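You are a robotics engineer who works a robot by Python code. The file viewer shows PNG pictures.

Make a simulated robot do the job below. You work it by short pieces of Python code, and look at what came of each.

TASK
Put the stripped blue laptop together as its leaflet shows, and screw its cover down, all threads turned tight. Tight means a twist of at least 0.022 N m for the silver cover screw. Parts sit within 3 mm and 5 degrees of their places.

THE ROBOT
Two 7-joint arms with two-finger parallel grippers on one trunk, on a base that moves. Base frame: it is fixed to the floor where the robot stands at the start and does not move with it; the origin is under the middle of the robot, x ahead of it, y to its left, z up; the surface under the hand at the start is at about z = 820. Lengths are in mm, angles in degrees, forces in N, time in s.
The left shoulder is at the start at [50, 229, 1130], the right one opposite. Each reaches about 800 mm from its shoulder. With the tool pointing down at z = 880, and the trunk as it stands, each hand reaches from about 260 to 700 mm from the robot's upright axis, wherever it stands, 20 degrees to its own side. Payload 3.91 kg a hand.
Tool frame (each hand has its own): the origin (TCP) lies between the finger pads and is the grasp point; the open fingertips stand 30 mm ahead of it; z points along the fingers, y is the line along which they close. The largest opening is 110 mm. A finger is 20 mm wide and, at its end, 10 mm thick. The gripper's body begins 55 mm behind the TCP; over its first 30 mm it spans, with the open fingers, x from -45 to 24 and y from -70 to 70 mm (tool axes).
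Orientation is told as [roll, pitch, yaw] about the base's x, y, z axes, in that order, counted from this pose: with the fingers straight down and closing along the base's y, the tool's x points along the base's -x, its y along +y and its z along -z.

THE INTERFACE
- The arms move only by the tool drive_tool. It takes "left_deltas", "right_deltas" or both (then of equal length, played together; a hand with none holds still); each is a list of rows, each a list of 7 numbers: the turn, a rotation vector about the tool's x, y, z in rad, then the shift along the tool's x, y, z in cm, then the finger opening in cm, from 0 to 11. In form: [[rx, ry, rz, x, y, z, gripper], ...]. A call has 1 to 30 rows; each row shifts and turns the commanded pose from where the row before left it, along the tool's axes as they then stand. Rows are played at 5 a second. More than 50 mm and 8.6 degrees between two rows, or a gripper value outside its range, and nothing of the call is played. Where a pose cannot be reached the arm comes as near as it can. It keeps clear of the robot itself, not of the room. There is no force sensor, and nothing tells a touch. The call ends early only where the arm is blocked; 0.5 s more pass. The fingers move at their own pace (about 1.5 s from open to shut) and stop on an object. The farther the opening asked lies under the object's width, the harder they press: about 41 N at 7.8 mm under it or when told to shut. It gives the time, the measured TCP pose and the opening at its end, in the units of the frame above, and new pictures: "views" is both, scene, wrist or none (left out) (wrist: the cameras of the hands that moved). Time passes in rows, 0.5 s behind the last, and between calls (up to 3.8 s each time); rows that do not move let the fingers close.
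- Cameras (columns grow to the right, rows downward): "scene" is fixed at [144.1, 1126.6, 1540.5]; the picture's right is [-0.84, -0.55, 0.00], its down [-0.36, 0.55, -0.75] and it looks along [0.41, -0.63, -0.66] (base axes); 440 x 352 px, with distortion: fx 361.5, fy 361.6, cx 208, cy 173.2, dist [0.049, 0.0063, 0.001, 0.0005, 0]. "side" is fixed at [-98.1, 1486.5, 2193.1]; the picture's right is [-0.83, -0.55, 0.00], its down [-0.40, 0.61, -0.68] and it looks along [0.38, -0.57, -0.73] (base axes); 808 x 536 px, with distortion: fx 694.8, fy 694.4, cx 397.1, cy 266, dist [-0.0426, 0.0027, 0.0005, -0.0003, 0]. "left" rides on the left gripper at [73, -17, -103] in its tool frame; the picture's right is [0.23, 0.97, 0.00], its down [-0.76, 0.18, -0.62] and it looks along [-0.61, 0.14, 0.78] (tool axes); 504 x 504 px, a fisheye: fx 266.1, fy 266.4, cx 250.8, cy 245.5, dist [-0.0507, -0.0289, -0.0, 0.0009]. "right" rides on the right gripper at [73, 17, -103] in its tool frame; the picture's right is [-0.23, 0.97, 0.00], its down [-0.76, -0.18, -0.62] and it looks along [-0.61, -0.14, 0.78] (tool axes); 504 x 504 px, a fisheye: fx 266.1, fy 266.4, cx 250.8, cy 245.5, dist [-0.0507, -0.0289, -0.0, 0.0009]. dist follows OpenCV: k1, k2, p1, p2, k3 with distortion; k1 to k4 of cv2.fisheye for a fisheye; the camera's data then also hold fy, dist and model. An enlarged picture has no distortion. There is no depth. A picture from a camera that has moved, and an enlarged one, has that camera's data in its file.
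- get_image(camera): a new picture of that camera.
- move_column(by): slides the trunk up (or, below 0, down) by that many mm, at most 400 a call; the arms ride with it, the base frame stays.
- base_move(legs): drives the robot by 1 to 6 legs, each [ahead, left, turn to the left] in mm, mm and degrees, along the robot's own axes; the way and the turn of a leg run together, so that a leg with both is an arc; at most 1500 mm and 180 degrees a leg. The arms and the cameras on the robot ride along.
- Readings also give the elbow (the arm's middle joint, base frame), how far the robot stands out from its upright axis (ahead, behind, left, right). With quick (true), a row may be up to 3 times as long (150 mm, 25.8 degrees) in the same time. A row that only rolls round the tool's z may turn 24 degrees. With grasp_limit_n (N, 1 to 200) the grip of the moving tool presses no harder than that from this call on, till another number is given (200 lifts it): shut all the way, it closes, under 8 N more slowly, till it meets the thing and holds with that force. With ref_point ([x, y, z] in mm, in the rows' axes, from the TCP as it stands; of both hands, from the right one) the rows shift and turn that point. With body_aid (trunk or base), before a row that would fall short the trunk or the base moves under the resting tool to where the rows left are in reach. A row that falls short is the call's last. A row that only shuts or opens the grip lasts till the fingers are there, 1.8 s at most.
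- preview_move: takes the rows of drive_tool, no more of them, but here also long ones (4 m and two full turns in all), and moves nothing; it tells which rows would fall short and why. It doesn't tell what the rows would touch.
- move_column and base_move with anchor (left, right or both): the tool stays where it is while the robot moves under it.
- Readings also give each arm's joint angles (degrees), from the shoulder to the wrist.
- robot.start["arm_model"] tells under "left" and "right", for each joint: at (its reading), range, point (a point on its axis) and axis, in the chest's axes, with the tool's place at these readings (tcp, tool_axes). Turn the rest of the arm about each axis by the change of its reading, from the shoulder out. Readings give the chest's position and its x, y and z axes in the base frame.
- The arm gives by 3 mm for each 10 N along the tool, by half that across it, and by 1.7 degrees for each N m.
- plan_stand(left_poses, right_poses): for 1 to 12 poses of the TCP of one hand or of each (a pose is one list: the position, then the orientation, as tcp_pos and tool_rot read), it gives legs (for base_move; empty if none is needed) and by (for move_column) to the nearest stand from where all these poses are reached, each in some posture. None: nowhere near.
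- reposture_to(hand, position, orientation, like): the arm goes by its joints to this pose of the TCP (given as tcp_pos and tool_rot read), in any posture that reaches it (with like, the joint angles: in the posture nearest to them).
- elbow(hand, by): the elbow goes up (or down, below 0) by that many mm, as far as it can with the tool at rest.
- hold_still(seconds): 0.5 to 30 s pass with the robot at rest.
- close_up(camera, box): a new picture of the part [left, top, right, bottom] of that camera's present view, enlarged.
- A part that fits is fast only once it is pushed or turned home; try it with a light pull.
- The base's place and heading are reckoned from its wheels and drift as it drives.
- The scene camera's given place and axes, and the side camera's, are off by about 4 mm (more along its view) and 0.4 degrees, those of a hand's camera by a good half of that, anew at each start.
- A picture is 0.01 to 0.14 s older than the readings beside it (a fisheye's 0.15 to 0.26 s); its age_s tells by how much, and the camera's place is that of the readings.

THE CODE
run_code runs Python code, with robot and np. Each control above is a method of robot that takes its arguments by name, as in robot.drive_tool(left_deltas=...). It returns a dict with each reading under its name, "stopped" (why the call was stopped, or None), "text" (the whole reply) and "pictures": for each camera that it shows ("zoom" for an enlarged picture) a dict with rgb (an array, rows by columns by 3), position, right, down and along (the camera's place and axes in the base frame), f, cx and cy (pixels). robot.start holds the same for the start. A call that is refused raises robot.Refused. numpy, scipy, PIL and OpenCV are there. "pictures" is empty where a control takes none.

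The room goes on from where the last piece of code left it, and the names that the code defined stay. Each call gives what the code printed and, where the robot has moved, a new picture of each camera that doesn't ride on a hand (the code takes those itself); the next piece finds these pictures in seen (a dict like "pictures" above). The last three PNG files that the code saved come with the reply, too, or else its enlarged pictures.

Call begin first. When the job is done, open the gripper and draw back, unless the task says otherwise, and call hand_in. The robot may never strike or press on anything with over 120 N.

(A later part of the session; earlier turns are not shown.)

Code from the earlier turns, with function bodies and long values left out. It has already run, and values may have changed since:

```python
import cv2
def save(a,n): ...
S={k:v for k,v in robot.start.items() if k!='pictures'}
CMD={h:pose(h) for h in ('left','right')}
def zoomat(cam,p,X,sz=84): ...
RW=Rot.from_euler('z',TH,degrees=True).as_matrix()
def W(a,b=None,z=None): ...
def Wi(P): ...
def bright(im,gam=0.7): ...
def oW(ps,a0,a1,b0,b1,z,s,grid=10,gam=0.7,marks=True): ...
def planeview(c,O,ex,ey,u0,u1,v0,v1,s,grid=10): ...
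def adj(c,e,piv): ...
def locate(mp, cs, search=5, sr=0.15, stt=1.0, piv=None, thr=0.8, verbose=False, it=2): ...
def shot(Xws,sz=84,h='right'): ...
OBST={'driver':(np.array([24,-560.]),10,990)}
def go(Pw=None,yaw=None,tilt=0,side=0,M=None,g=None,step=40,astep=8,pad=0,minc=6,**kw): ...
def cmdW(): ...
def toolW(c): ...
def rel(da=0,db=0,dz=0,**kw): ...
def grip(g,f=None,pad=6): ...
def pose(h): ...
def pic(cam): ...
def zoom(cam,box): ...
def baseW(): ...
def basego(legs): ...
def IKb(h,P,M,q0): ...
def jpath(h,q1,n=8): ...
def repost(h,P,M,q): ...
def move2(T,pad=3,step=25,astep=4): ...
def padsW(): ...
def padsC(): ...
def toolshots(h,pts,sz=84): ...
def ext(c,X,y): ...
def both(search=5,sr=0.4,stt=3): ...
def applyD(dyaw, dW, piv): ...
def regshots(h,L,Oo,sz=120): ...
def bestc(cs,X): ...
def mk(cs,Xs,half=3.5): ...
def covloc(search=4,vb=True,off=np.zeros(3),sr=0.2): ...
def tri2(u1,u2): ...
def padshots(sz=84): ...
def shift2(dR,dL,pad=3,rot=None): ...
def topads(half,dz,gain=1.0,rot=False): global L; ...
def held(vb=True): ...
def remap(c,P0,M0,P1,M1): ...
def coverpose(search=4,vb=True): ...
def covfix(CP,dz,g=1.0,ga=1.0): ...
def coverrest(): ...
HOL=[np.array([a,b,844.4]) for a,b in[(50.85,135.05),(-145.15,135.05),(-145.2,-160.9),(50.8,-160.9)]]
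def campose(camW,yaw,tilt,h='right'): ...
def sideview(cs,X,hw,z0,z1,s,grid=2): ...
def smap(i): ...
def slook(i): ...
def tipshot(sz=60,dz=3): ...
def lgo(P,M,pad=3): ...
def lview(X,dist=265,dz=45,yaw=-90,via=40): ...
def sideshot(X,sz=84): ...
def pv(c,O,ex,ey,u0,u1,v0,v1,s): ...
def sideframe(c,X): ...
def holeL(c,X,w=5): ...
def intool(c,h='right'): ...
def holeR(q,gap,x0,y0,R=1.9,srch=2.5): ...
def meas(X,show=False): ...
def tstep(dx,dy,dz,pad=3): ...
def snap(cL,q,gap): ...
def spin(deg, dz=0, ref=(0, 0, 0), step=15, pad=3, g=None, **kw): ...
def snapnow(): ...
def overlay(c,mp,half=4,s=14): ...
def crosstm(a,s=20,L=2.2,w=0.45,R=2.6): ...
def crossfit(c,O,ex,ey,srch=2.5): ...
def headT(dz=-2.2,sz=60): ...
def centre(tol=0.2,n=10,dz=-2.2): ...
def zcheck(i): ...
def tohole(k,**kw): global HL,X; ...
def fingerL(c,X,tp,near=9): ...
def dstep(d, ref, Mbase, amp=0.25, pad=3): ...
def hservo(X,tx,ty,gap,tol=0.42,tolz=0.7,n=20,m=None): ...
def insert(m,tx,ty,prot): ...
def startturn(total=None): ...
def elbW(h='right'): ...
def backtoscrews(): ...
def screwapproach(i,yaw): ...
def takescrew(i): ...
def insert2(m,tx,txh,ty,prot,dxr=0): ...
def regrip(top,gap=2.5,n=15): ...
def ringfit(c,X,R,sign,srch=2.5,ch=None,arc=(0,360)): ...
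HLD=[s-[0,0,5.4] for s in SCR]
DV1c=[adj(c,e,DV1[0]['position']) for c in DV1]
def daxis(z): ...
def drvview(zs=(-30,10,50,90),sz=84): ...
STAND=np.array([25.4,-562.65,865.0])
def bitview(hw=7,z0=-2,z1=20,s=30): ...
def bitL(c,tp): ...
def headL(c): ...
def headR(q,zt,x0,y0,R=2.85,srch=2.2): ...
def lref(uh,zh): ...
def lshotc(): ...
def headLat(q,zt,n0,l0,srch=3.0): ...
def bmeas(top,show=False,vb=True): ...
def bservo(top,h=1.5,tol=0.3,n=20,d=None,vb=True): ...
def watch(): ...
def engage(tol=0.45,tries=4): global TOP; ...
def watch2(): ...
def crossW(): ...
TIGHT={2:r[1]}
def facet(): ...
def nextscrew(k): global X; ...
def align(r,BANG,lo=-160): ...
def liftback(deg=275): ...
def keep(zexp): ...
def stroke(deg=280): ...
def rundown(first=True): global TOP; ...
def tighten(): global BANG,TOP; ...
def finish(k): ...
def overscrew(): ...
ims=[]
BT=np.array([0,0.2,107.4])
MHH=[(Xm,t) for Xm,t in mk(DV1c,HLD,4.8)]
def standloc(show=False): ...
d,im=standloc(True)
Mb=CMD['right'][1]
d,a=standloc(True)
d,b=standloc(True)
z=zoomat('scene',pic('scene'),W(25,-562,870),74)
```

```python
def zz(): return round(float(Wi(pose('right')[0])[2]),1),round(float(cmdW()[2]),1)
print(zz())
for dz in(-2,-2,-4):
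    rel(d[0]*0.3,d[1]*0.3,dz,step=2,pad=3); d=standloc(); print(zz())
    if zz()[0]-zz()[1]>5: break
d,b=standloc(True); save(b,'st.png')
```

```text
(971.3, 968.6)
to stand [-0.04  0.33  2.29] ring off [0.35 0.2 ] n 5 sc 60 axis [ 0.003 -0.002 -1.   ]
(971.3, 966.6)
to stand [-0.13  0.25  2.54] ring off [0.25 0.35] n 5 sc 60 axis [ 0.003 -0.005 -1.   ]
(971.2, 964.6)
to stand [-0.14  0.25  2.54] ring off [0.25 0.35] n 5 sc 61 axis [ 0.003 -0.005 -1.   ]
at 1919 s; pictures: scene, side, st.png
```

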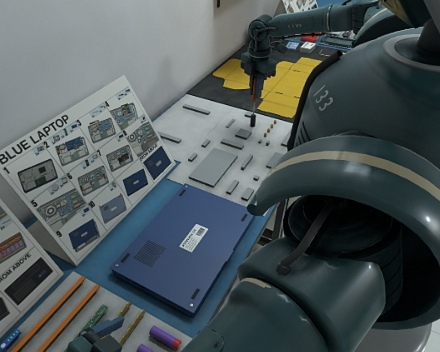

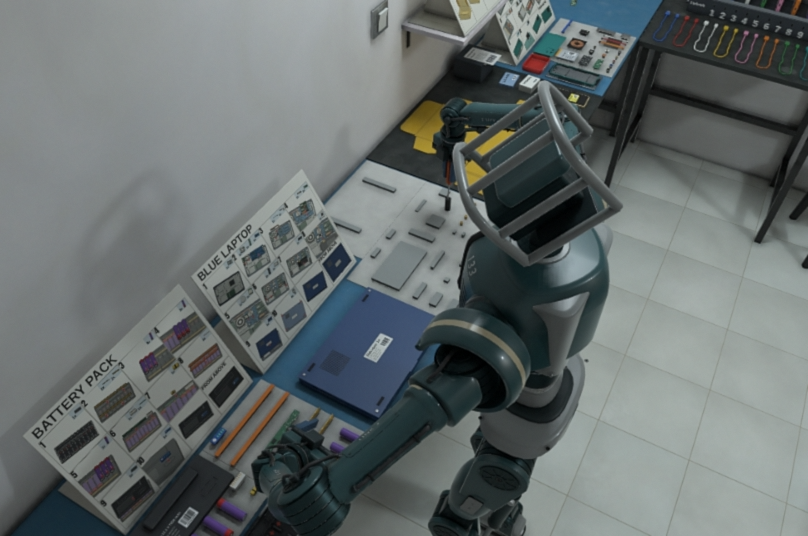

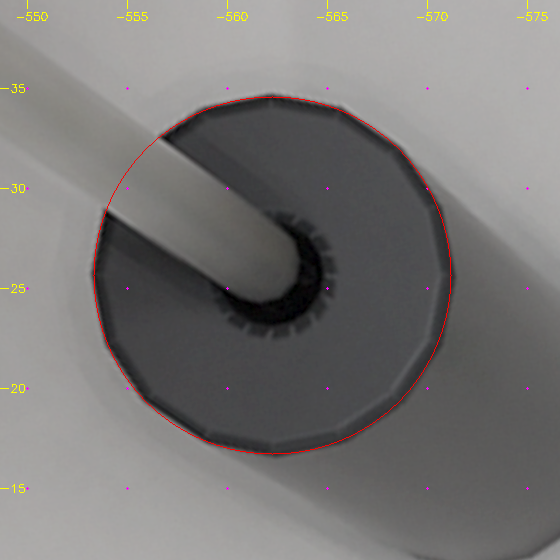

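```python
rel(dz=8.0,step=3,pad=3); d,a=standloc(True); print(zz())
Mb=CMD['right'][1]; tgt=np.array([0.5,1.0])
for k in range(12):
    e=d[:2]-tgt
    if np.linalg.norm(e)<0.35: break
    dstep([e[0]*0.6,e[1]*0.6,0],BT,Mb,0.1 if k>2 else 0); d=standloc()
d,b=standloc(True); print(zz())
rel(dz=-4,step=2,pad=3); d,c=standloc(True); print(zz())
save(np.hstack([a,b,c]),'st.png')
```

```text
to stand [0.17 0.21 0.1 ] ring off [0.4 0.3] n 5 sc 64 axis [-0.001 -0.002 -1.   ]
(972.2, 972.6)
to stand [-0.02  0.08 -0.38] ring off [0.25 0.15] n 5 sc 57 axis [-0. -0. -1.]
to stand [ 0.74  0.7  -0.59] ring off [0.3  0.25] n 5 sc 54 axis [-0. -0. -1.]
to stand [0.9  0.78 0.27] ring off [0.35 0.3 ] n 5 sc 62 axis [-0.001 -0.    -1.   ]
to stand [0.82 0.87 0.01] ring off [0.35 0.3 ] n 5 sc 59 axis [-0.001 -0.    -1.   ]
to stand [0.82 0.87 0.  ] ring off [0.35 0.3 ] n 5 sc 62 axis [-0.001 -0.    -1.   ]
(972.4, 972.6)
to stand [0.63 0.78 4.11] ring off [0.25 0.15] n 5 sc 60 axis [ 0. -0. -1.]
(969.4, 968.6)
at 1925 s; pictures: scene, side, st.png
```

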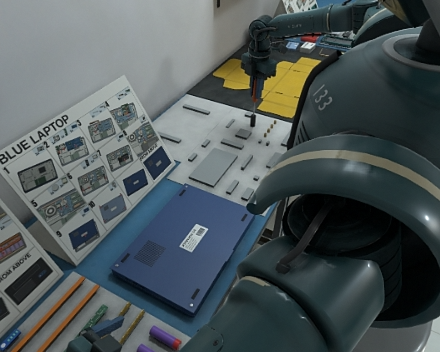

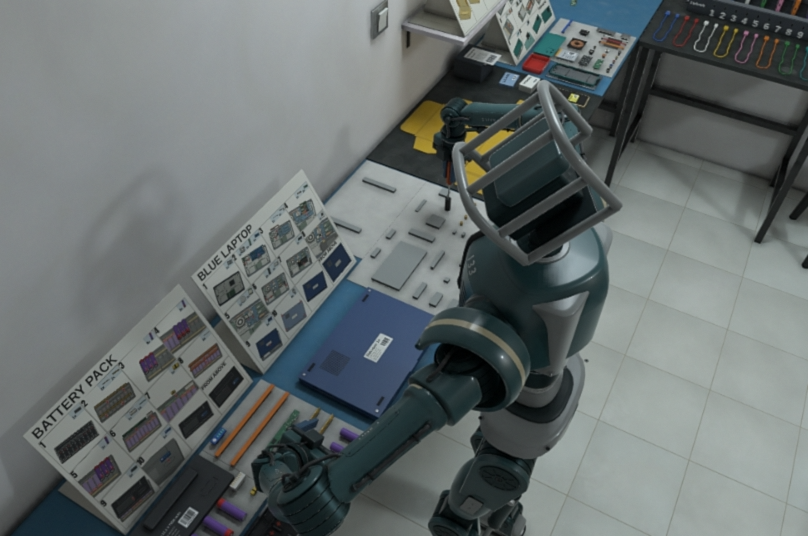

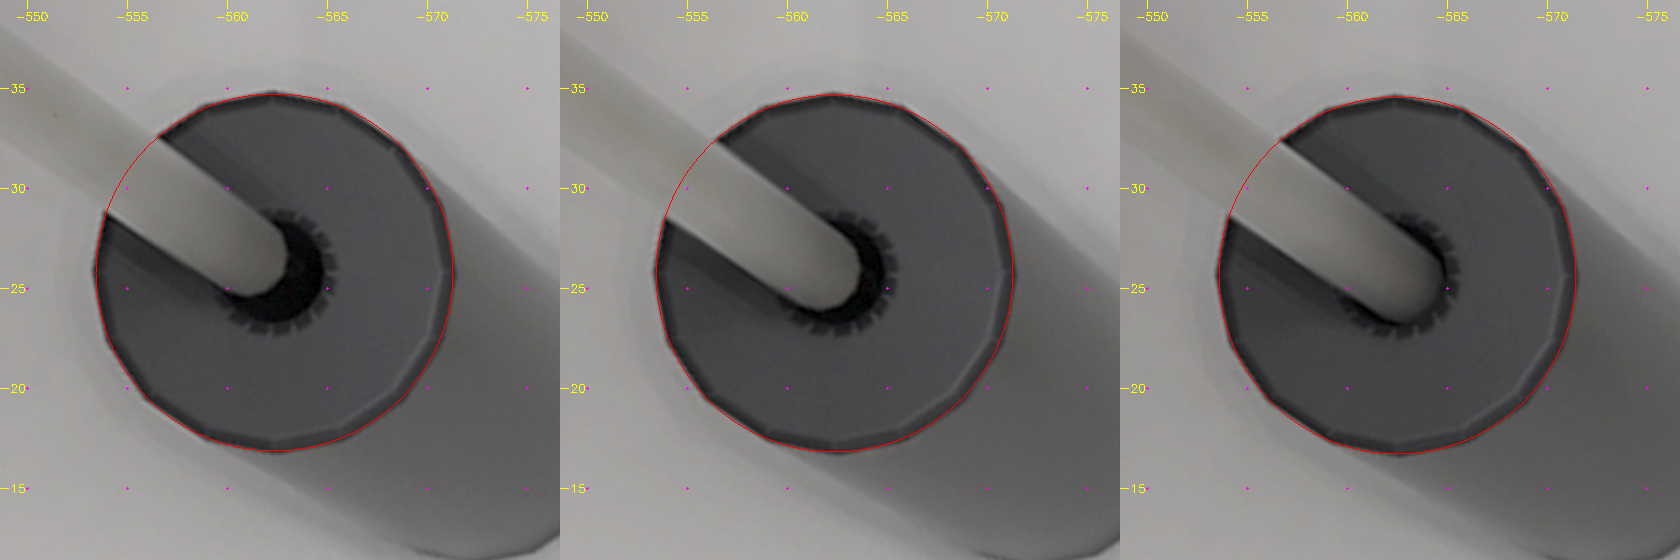

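```python
tgt=np.array([0.6,0.8])
for k in range(12):
    dz=min(7,39.5-d[2]) if d[2]<38.7 else 1.0; z0=d[2]; e=(d[:2]-tgt)*0.4
    rel(e[0],e[1],-dz,step=2.5,pad=3); d=standloc(); print(zz())
    if zz()[0]-zz()[1]>3 or (z0>38.7 and d[2]-z0<0.3) or d[2]>42: break
d,c=standloc(True); z=zoomat('scene',pic('scene'),W(25,-562,890),74)
save(np.hstack([c,cv2.resize(bright(z['rgb']),(700,560))]),'st.png')
```

```text
to stand [ 0.15  0.8  11.3 ] ring off [0.2  0.25] n 4 sc 61 axis [ 0. -0. -1.]
(960.4, 961.6)
to stand [ 0.69  1.13 17.97] ring off [0.35 0.25] n 3 sc 54 axis [ 0.001 -0.001 -1.   ]
(954.0, 954.6)
to stand [ 0.97  0.31 25.74] ring off [0.3 0.1] n 3 sc 53 axis [ 0.001  0.    -1.   ]
(947.2, 947.6)
to stand [ 1.15  0.5  31.17] ring off [0.3 0.2] n 3 sc 47 axis [ 0.001  0.001 -1.   ]
(941.8, 940.6)
to stand [ 0.04  1.25 38.3 ] ring off [0.35 0.3 ] n 2 sc 39 axis [ 0.001  0.    -1.   ]
(933.6, 933.6)
to stand [ 0.37  0.22 40.04] ring off [0.25 0.15] n 3 sc 37 axis [ 0.001  0.    -1.   ]
(932.9, 932.4)
to stand [ 0.52  0.53 40.53] ring off [0.25 0.25] n 2 sc 38 axis [ 0.    -0.002 -1.   ]
(931.5, 931.4)
to stand [ 0.51  0.52 40.52] ring off [0.25 0.25] n 2 sc 41 axis [ 0.    -0.002 -1.   ]
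(931.5, 930.4)
to stand [ 0.51  0.52 40.52] ring off [0.25 0.25] n 2 sc 39 axis [ 0.    -0.002 -1.   ]
at 1934 s; pictures: scene, side, st.png
```

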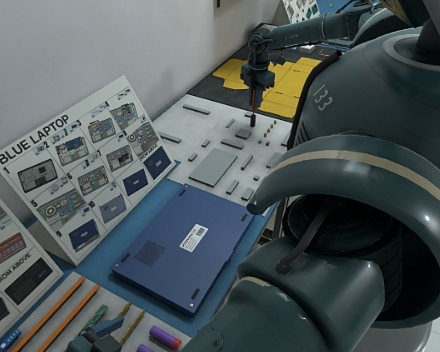

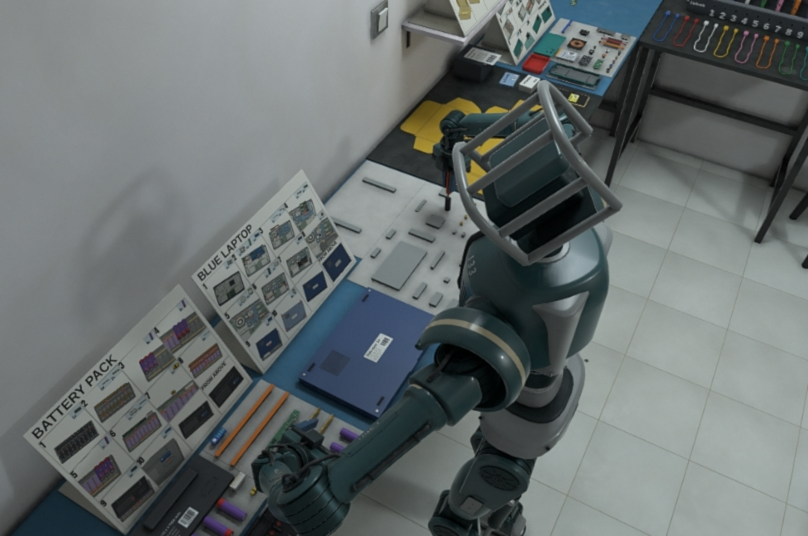

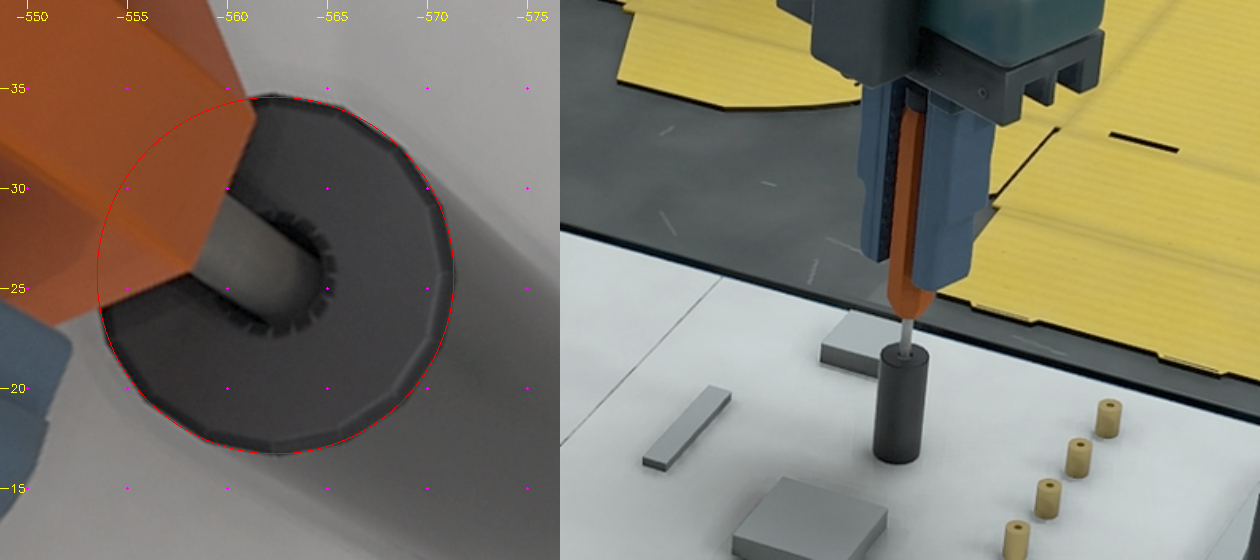

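```python
rel(dz=1.2,pad=2); grip(21,20,3); grip(50,20,4)
rel(dz=110,step=20,pad=2); OBST['driver']=(np.array([25,-562.6]),11,977)
spin(-150,step=20,pad=0,g=110)
go([-60,-400,1050],yaw=-110,pad=3); print(S['right_joint angles'])
z=zoomat('scene',pic('scene'),W(25,-562,890),110); save(cv2.resize(bright(z['rgb']),None,fx=2,fy=2),'st.png')
```

```text
[73.6, 86.4, -79.1, 118.9, -93.4, 85.5, -36.7]
at 1943 s; pictures: scene, side, st.png
```

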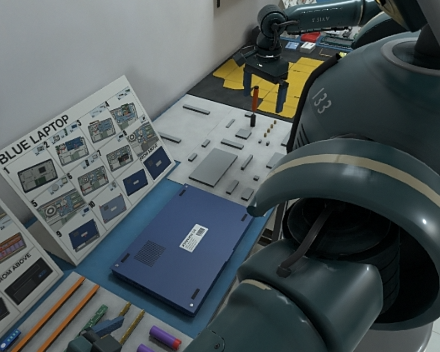

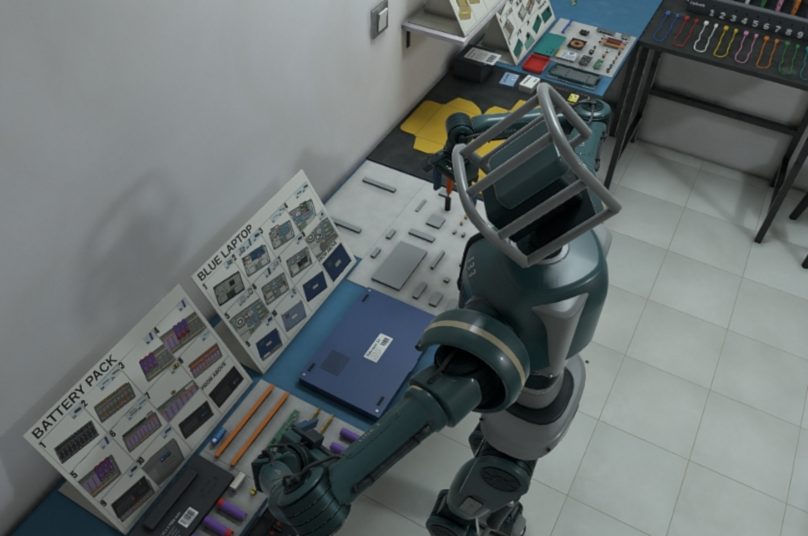

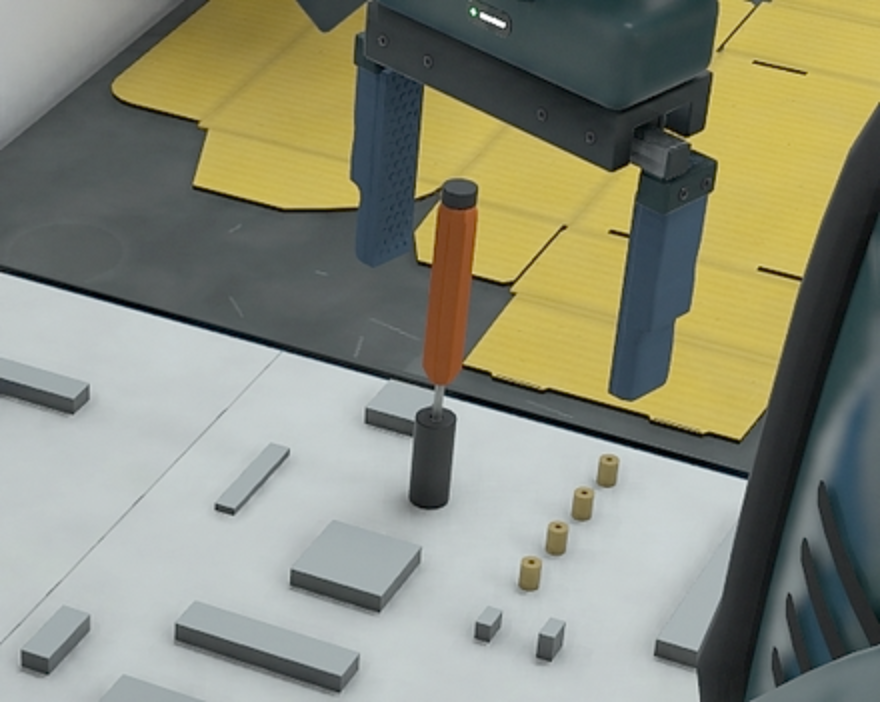

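```python
cs=shot([[a,147,838] for a in(-145,-90,-40,10,50)],84,'left')
save(planeview(cs,W(0,147.1,0),RW@[-1,0,0],np.array([0,0,-1.]),-75,170,-858,-818,6),'seam.png')
lgo(CMD['left'][0]+[0,0,110],CMD['left'][1],0)
go([-50,-110,1040],yaw=-90,tilt=10,pad=3)
cs=shot([[a,b,845] for a in(20,-50,-115) for b in(110,30,-50,-135)],100)
save(oW(cs,-175,85,-195,170,844.4,3.5,grid=0),'top.png')
go([-80,-260,1040],yaw=-90,tilt=0)
r=basego([[-190,0,0]])
z=zoom('side',[230,140,560,440]); save(bright(z['rgb'],0.85),'final.png'); print(S['left_opening'],S['right_opening'],Wi(pose('left')[0]).round(0),Wi(pose('right')[0]).round(0))
```

```text
base (array([-606.531,  -13.836]), np.float64(0.32182521132690134)) None
110.2 110.1 [-299.  269. 1001.] [-270. -262. 1038.]
at 1950 s; pictures: scene, side, seam.png, top.png, final.png
```

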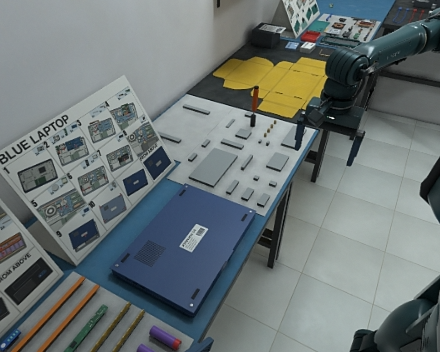

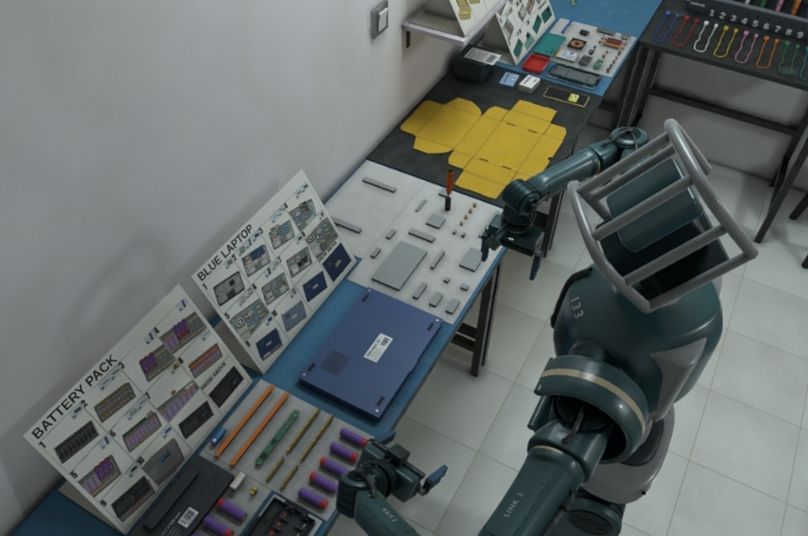

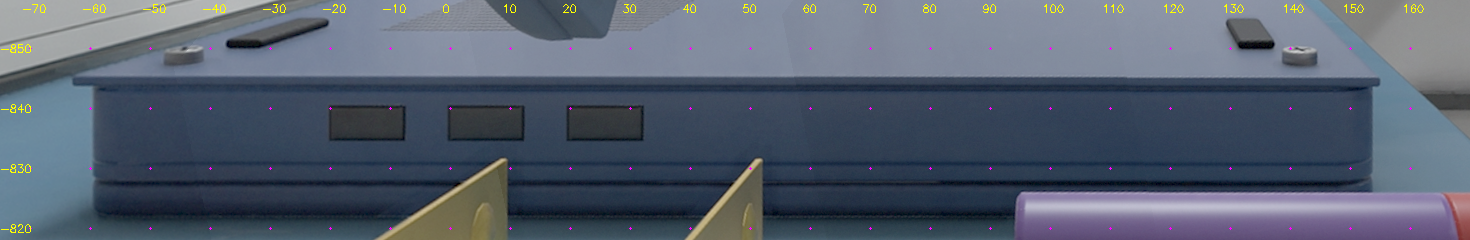

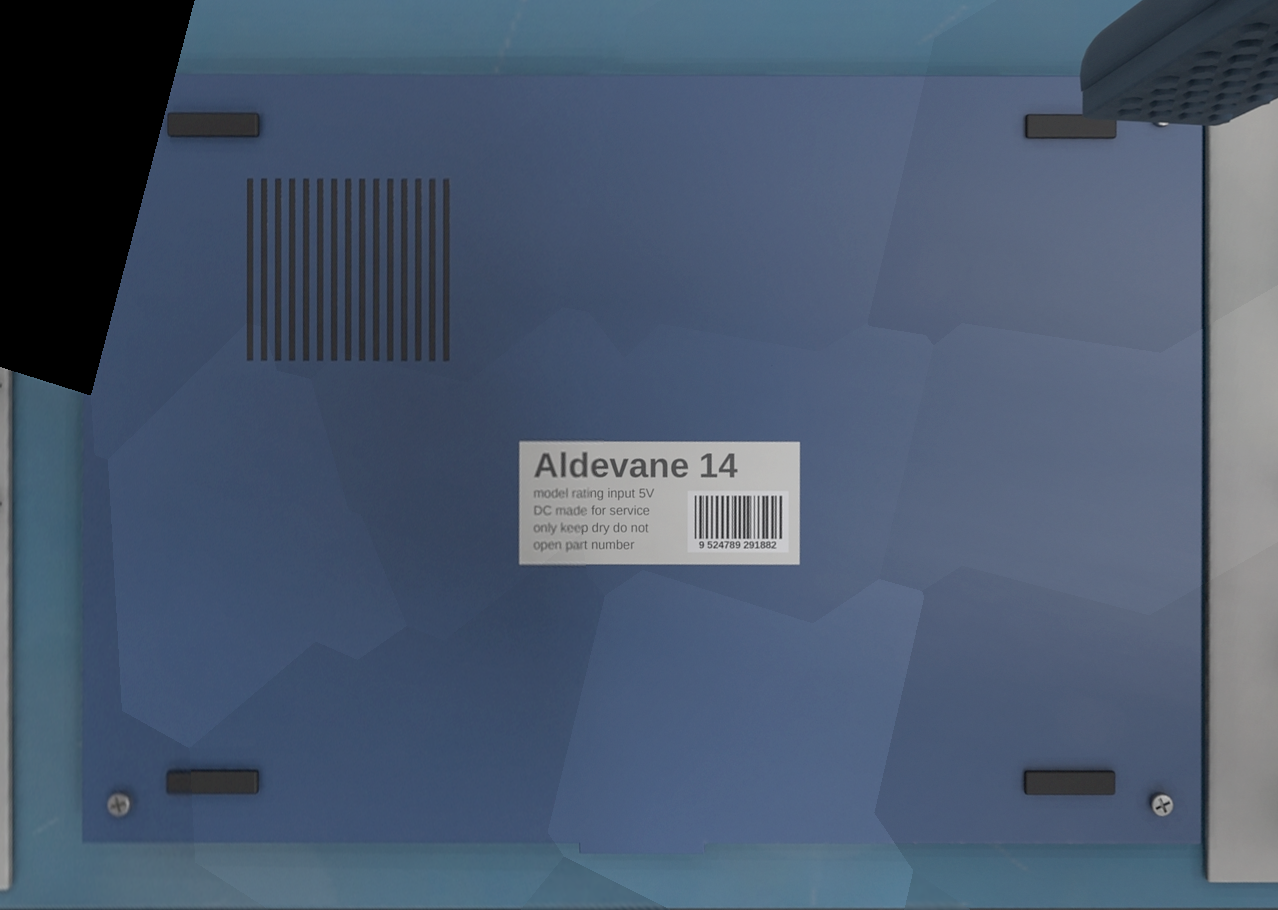

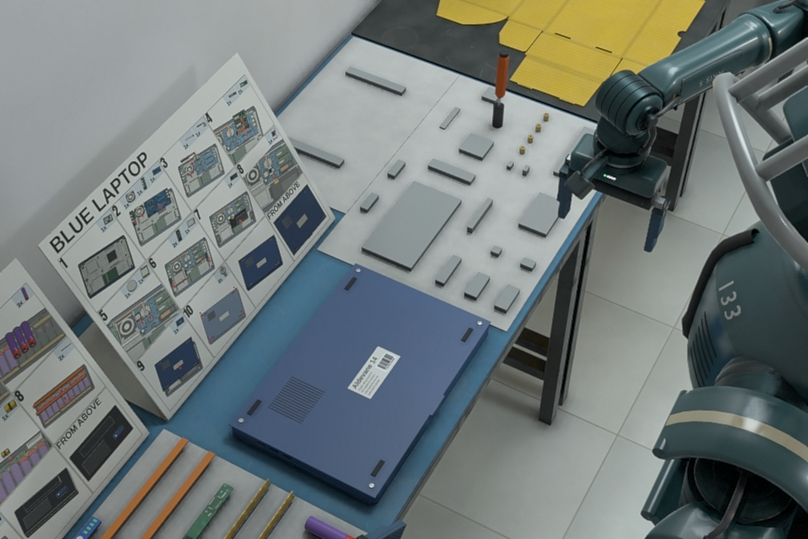

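```python
from PIL import Image as _Im
for _c in ("scene","side"):
    _r = robot.get_image(camera=_c)
    _Im.fromarray(np.asarray(_r["pictures"][_c]["rgb"]).astype(np.uint8)).save(f"final_{_c}.png")
_r = robot.get_image(camera="left")
_Im.fromarray(np.asarray(_r["pictures"]["left"]["rgb"]).astype(np.uint8)).save("final_left.png")
print(_r["text"][:1500])
```

```text
taken
at 1950 s; pictures: final_scene.png, final_side.png, final_left.png
```

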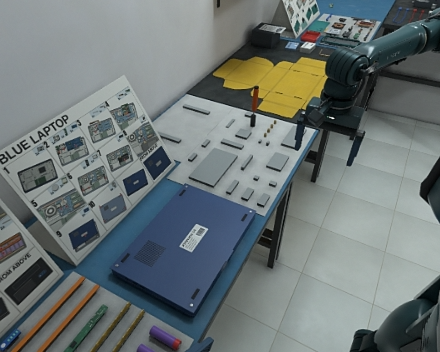

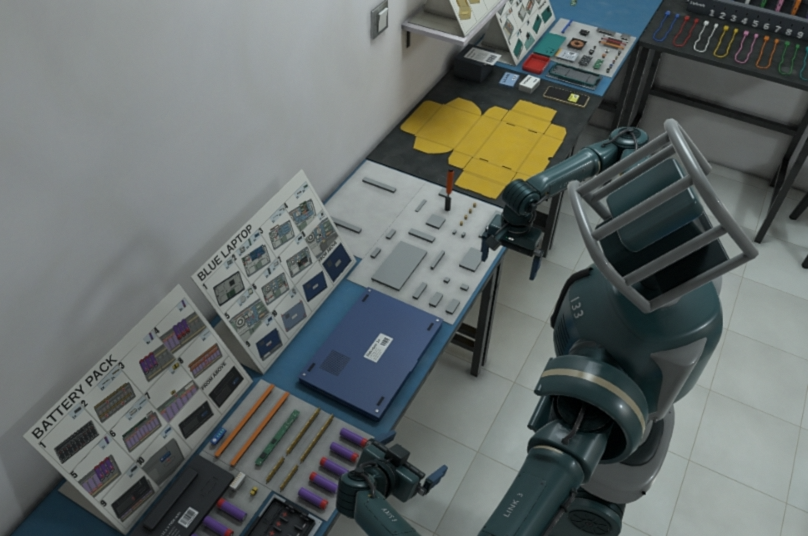

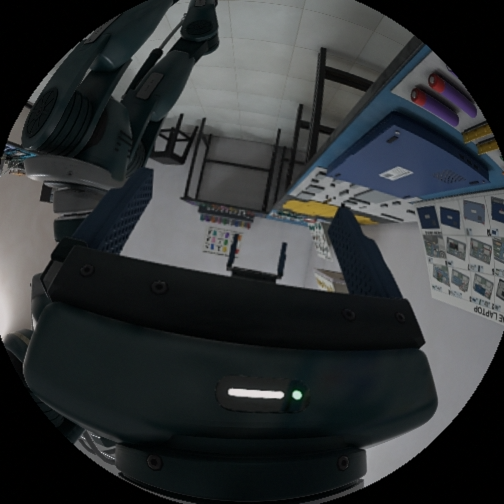

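Request:
hand_in()

```text
Handed in.
```

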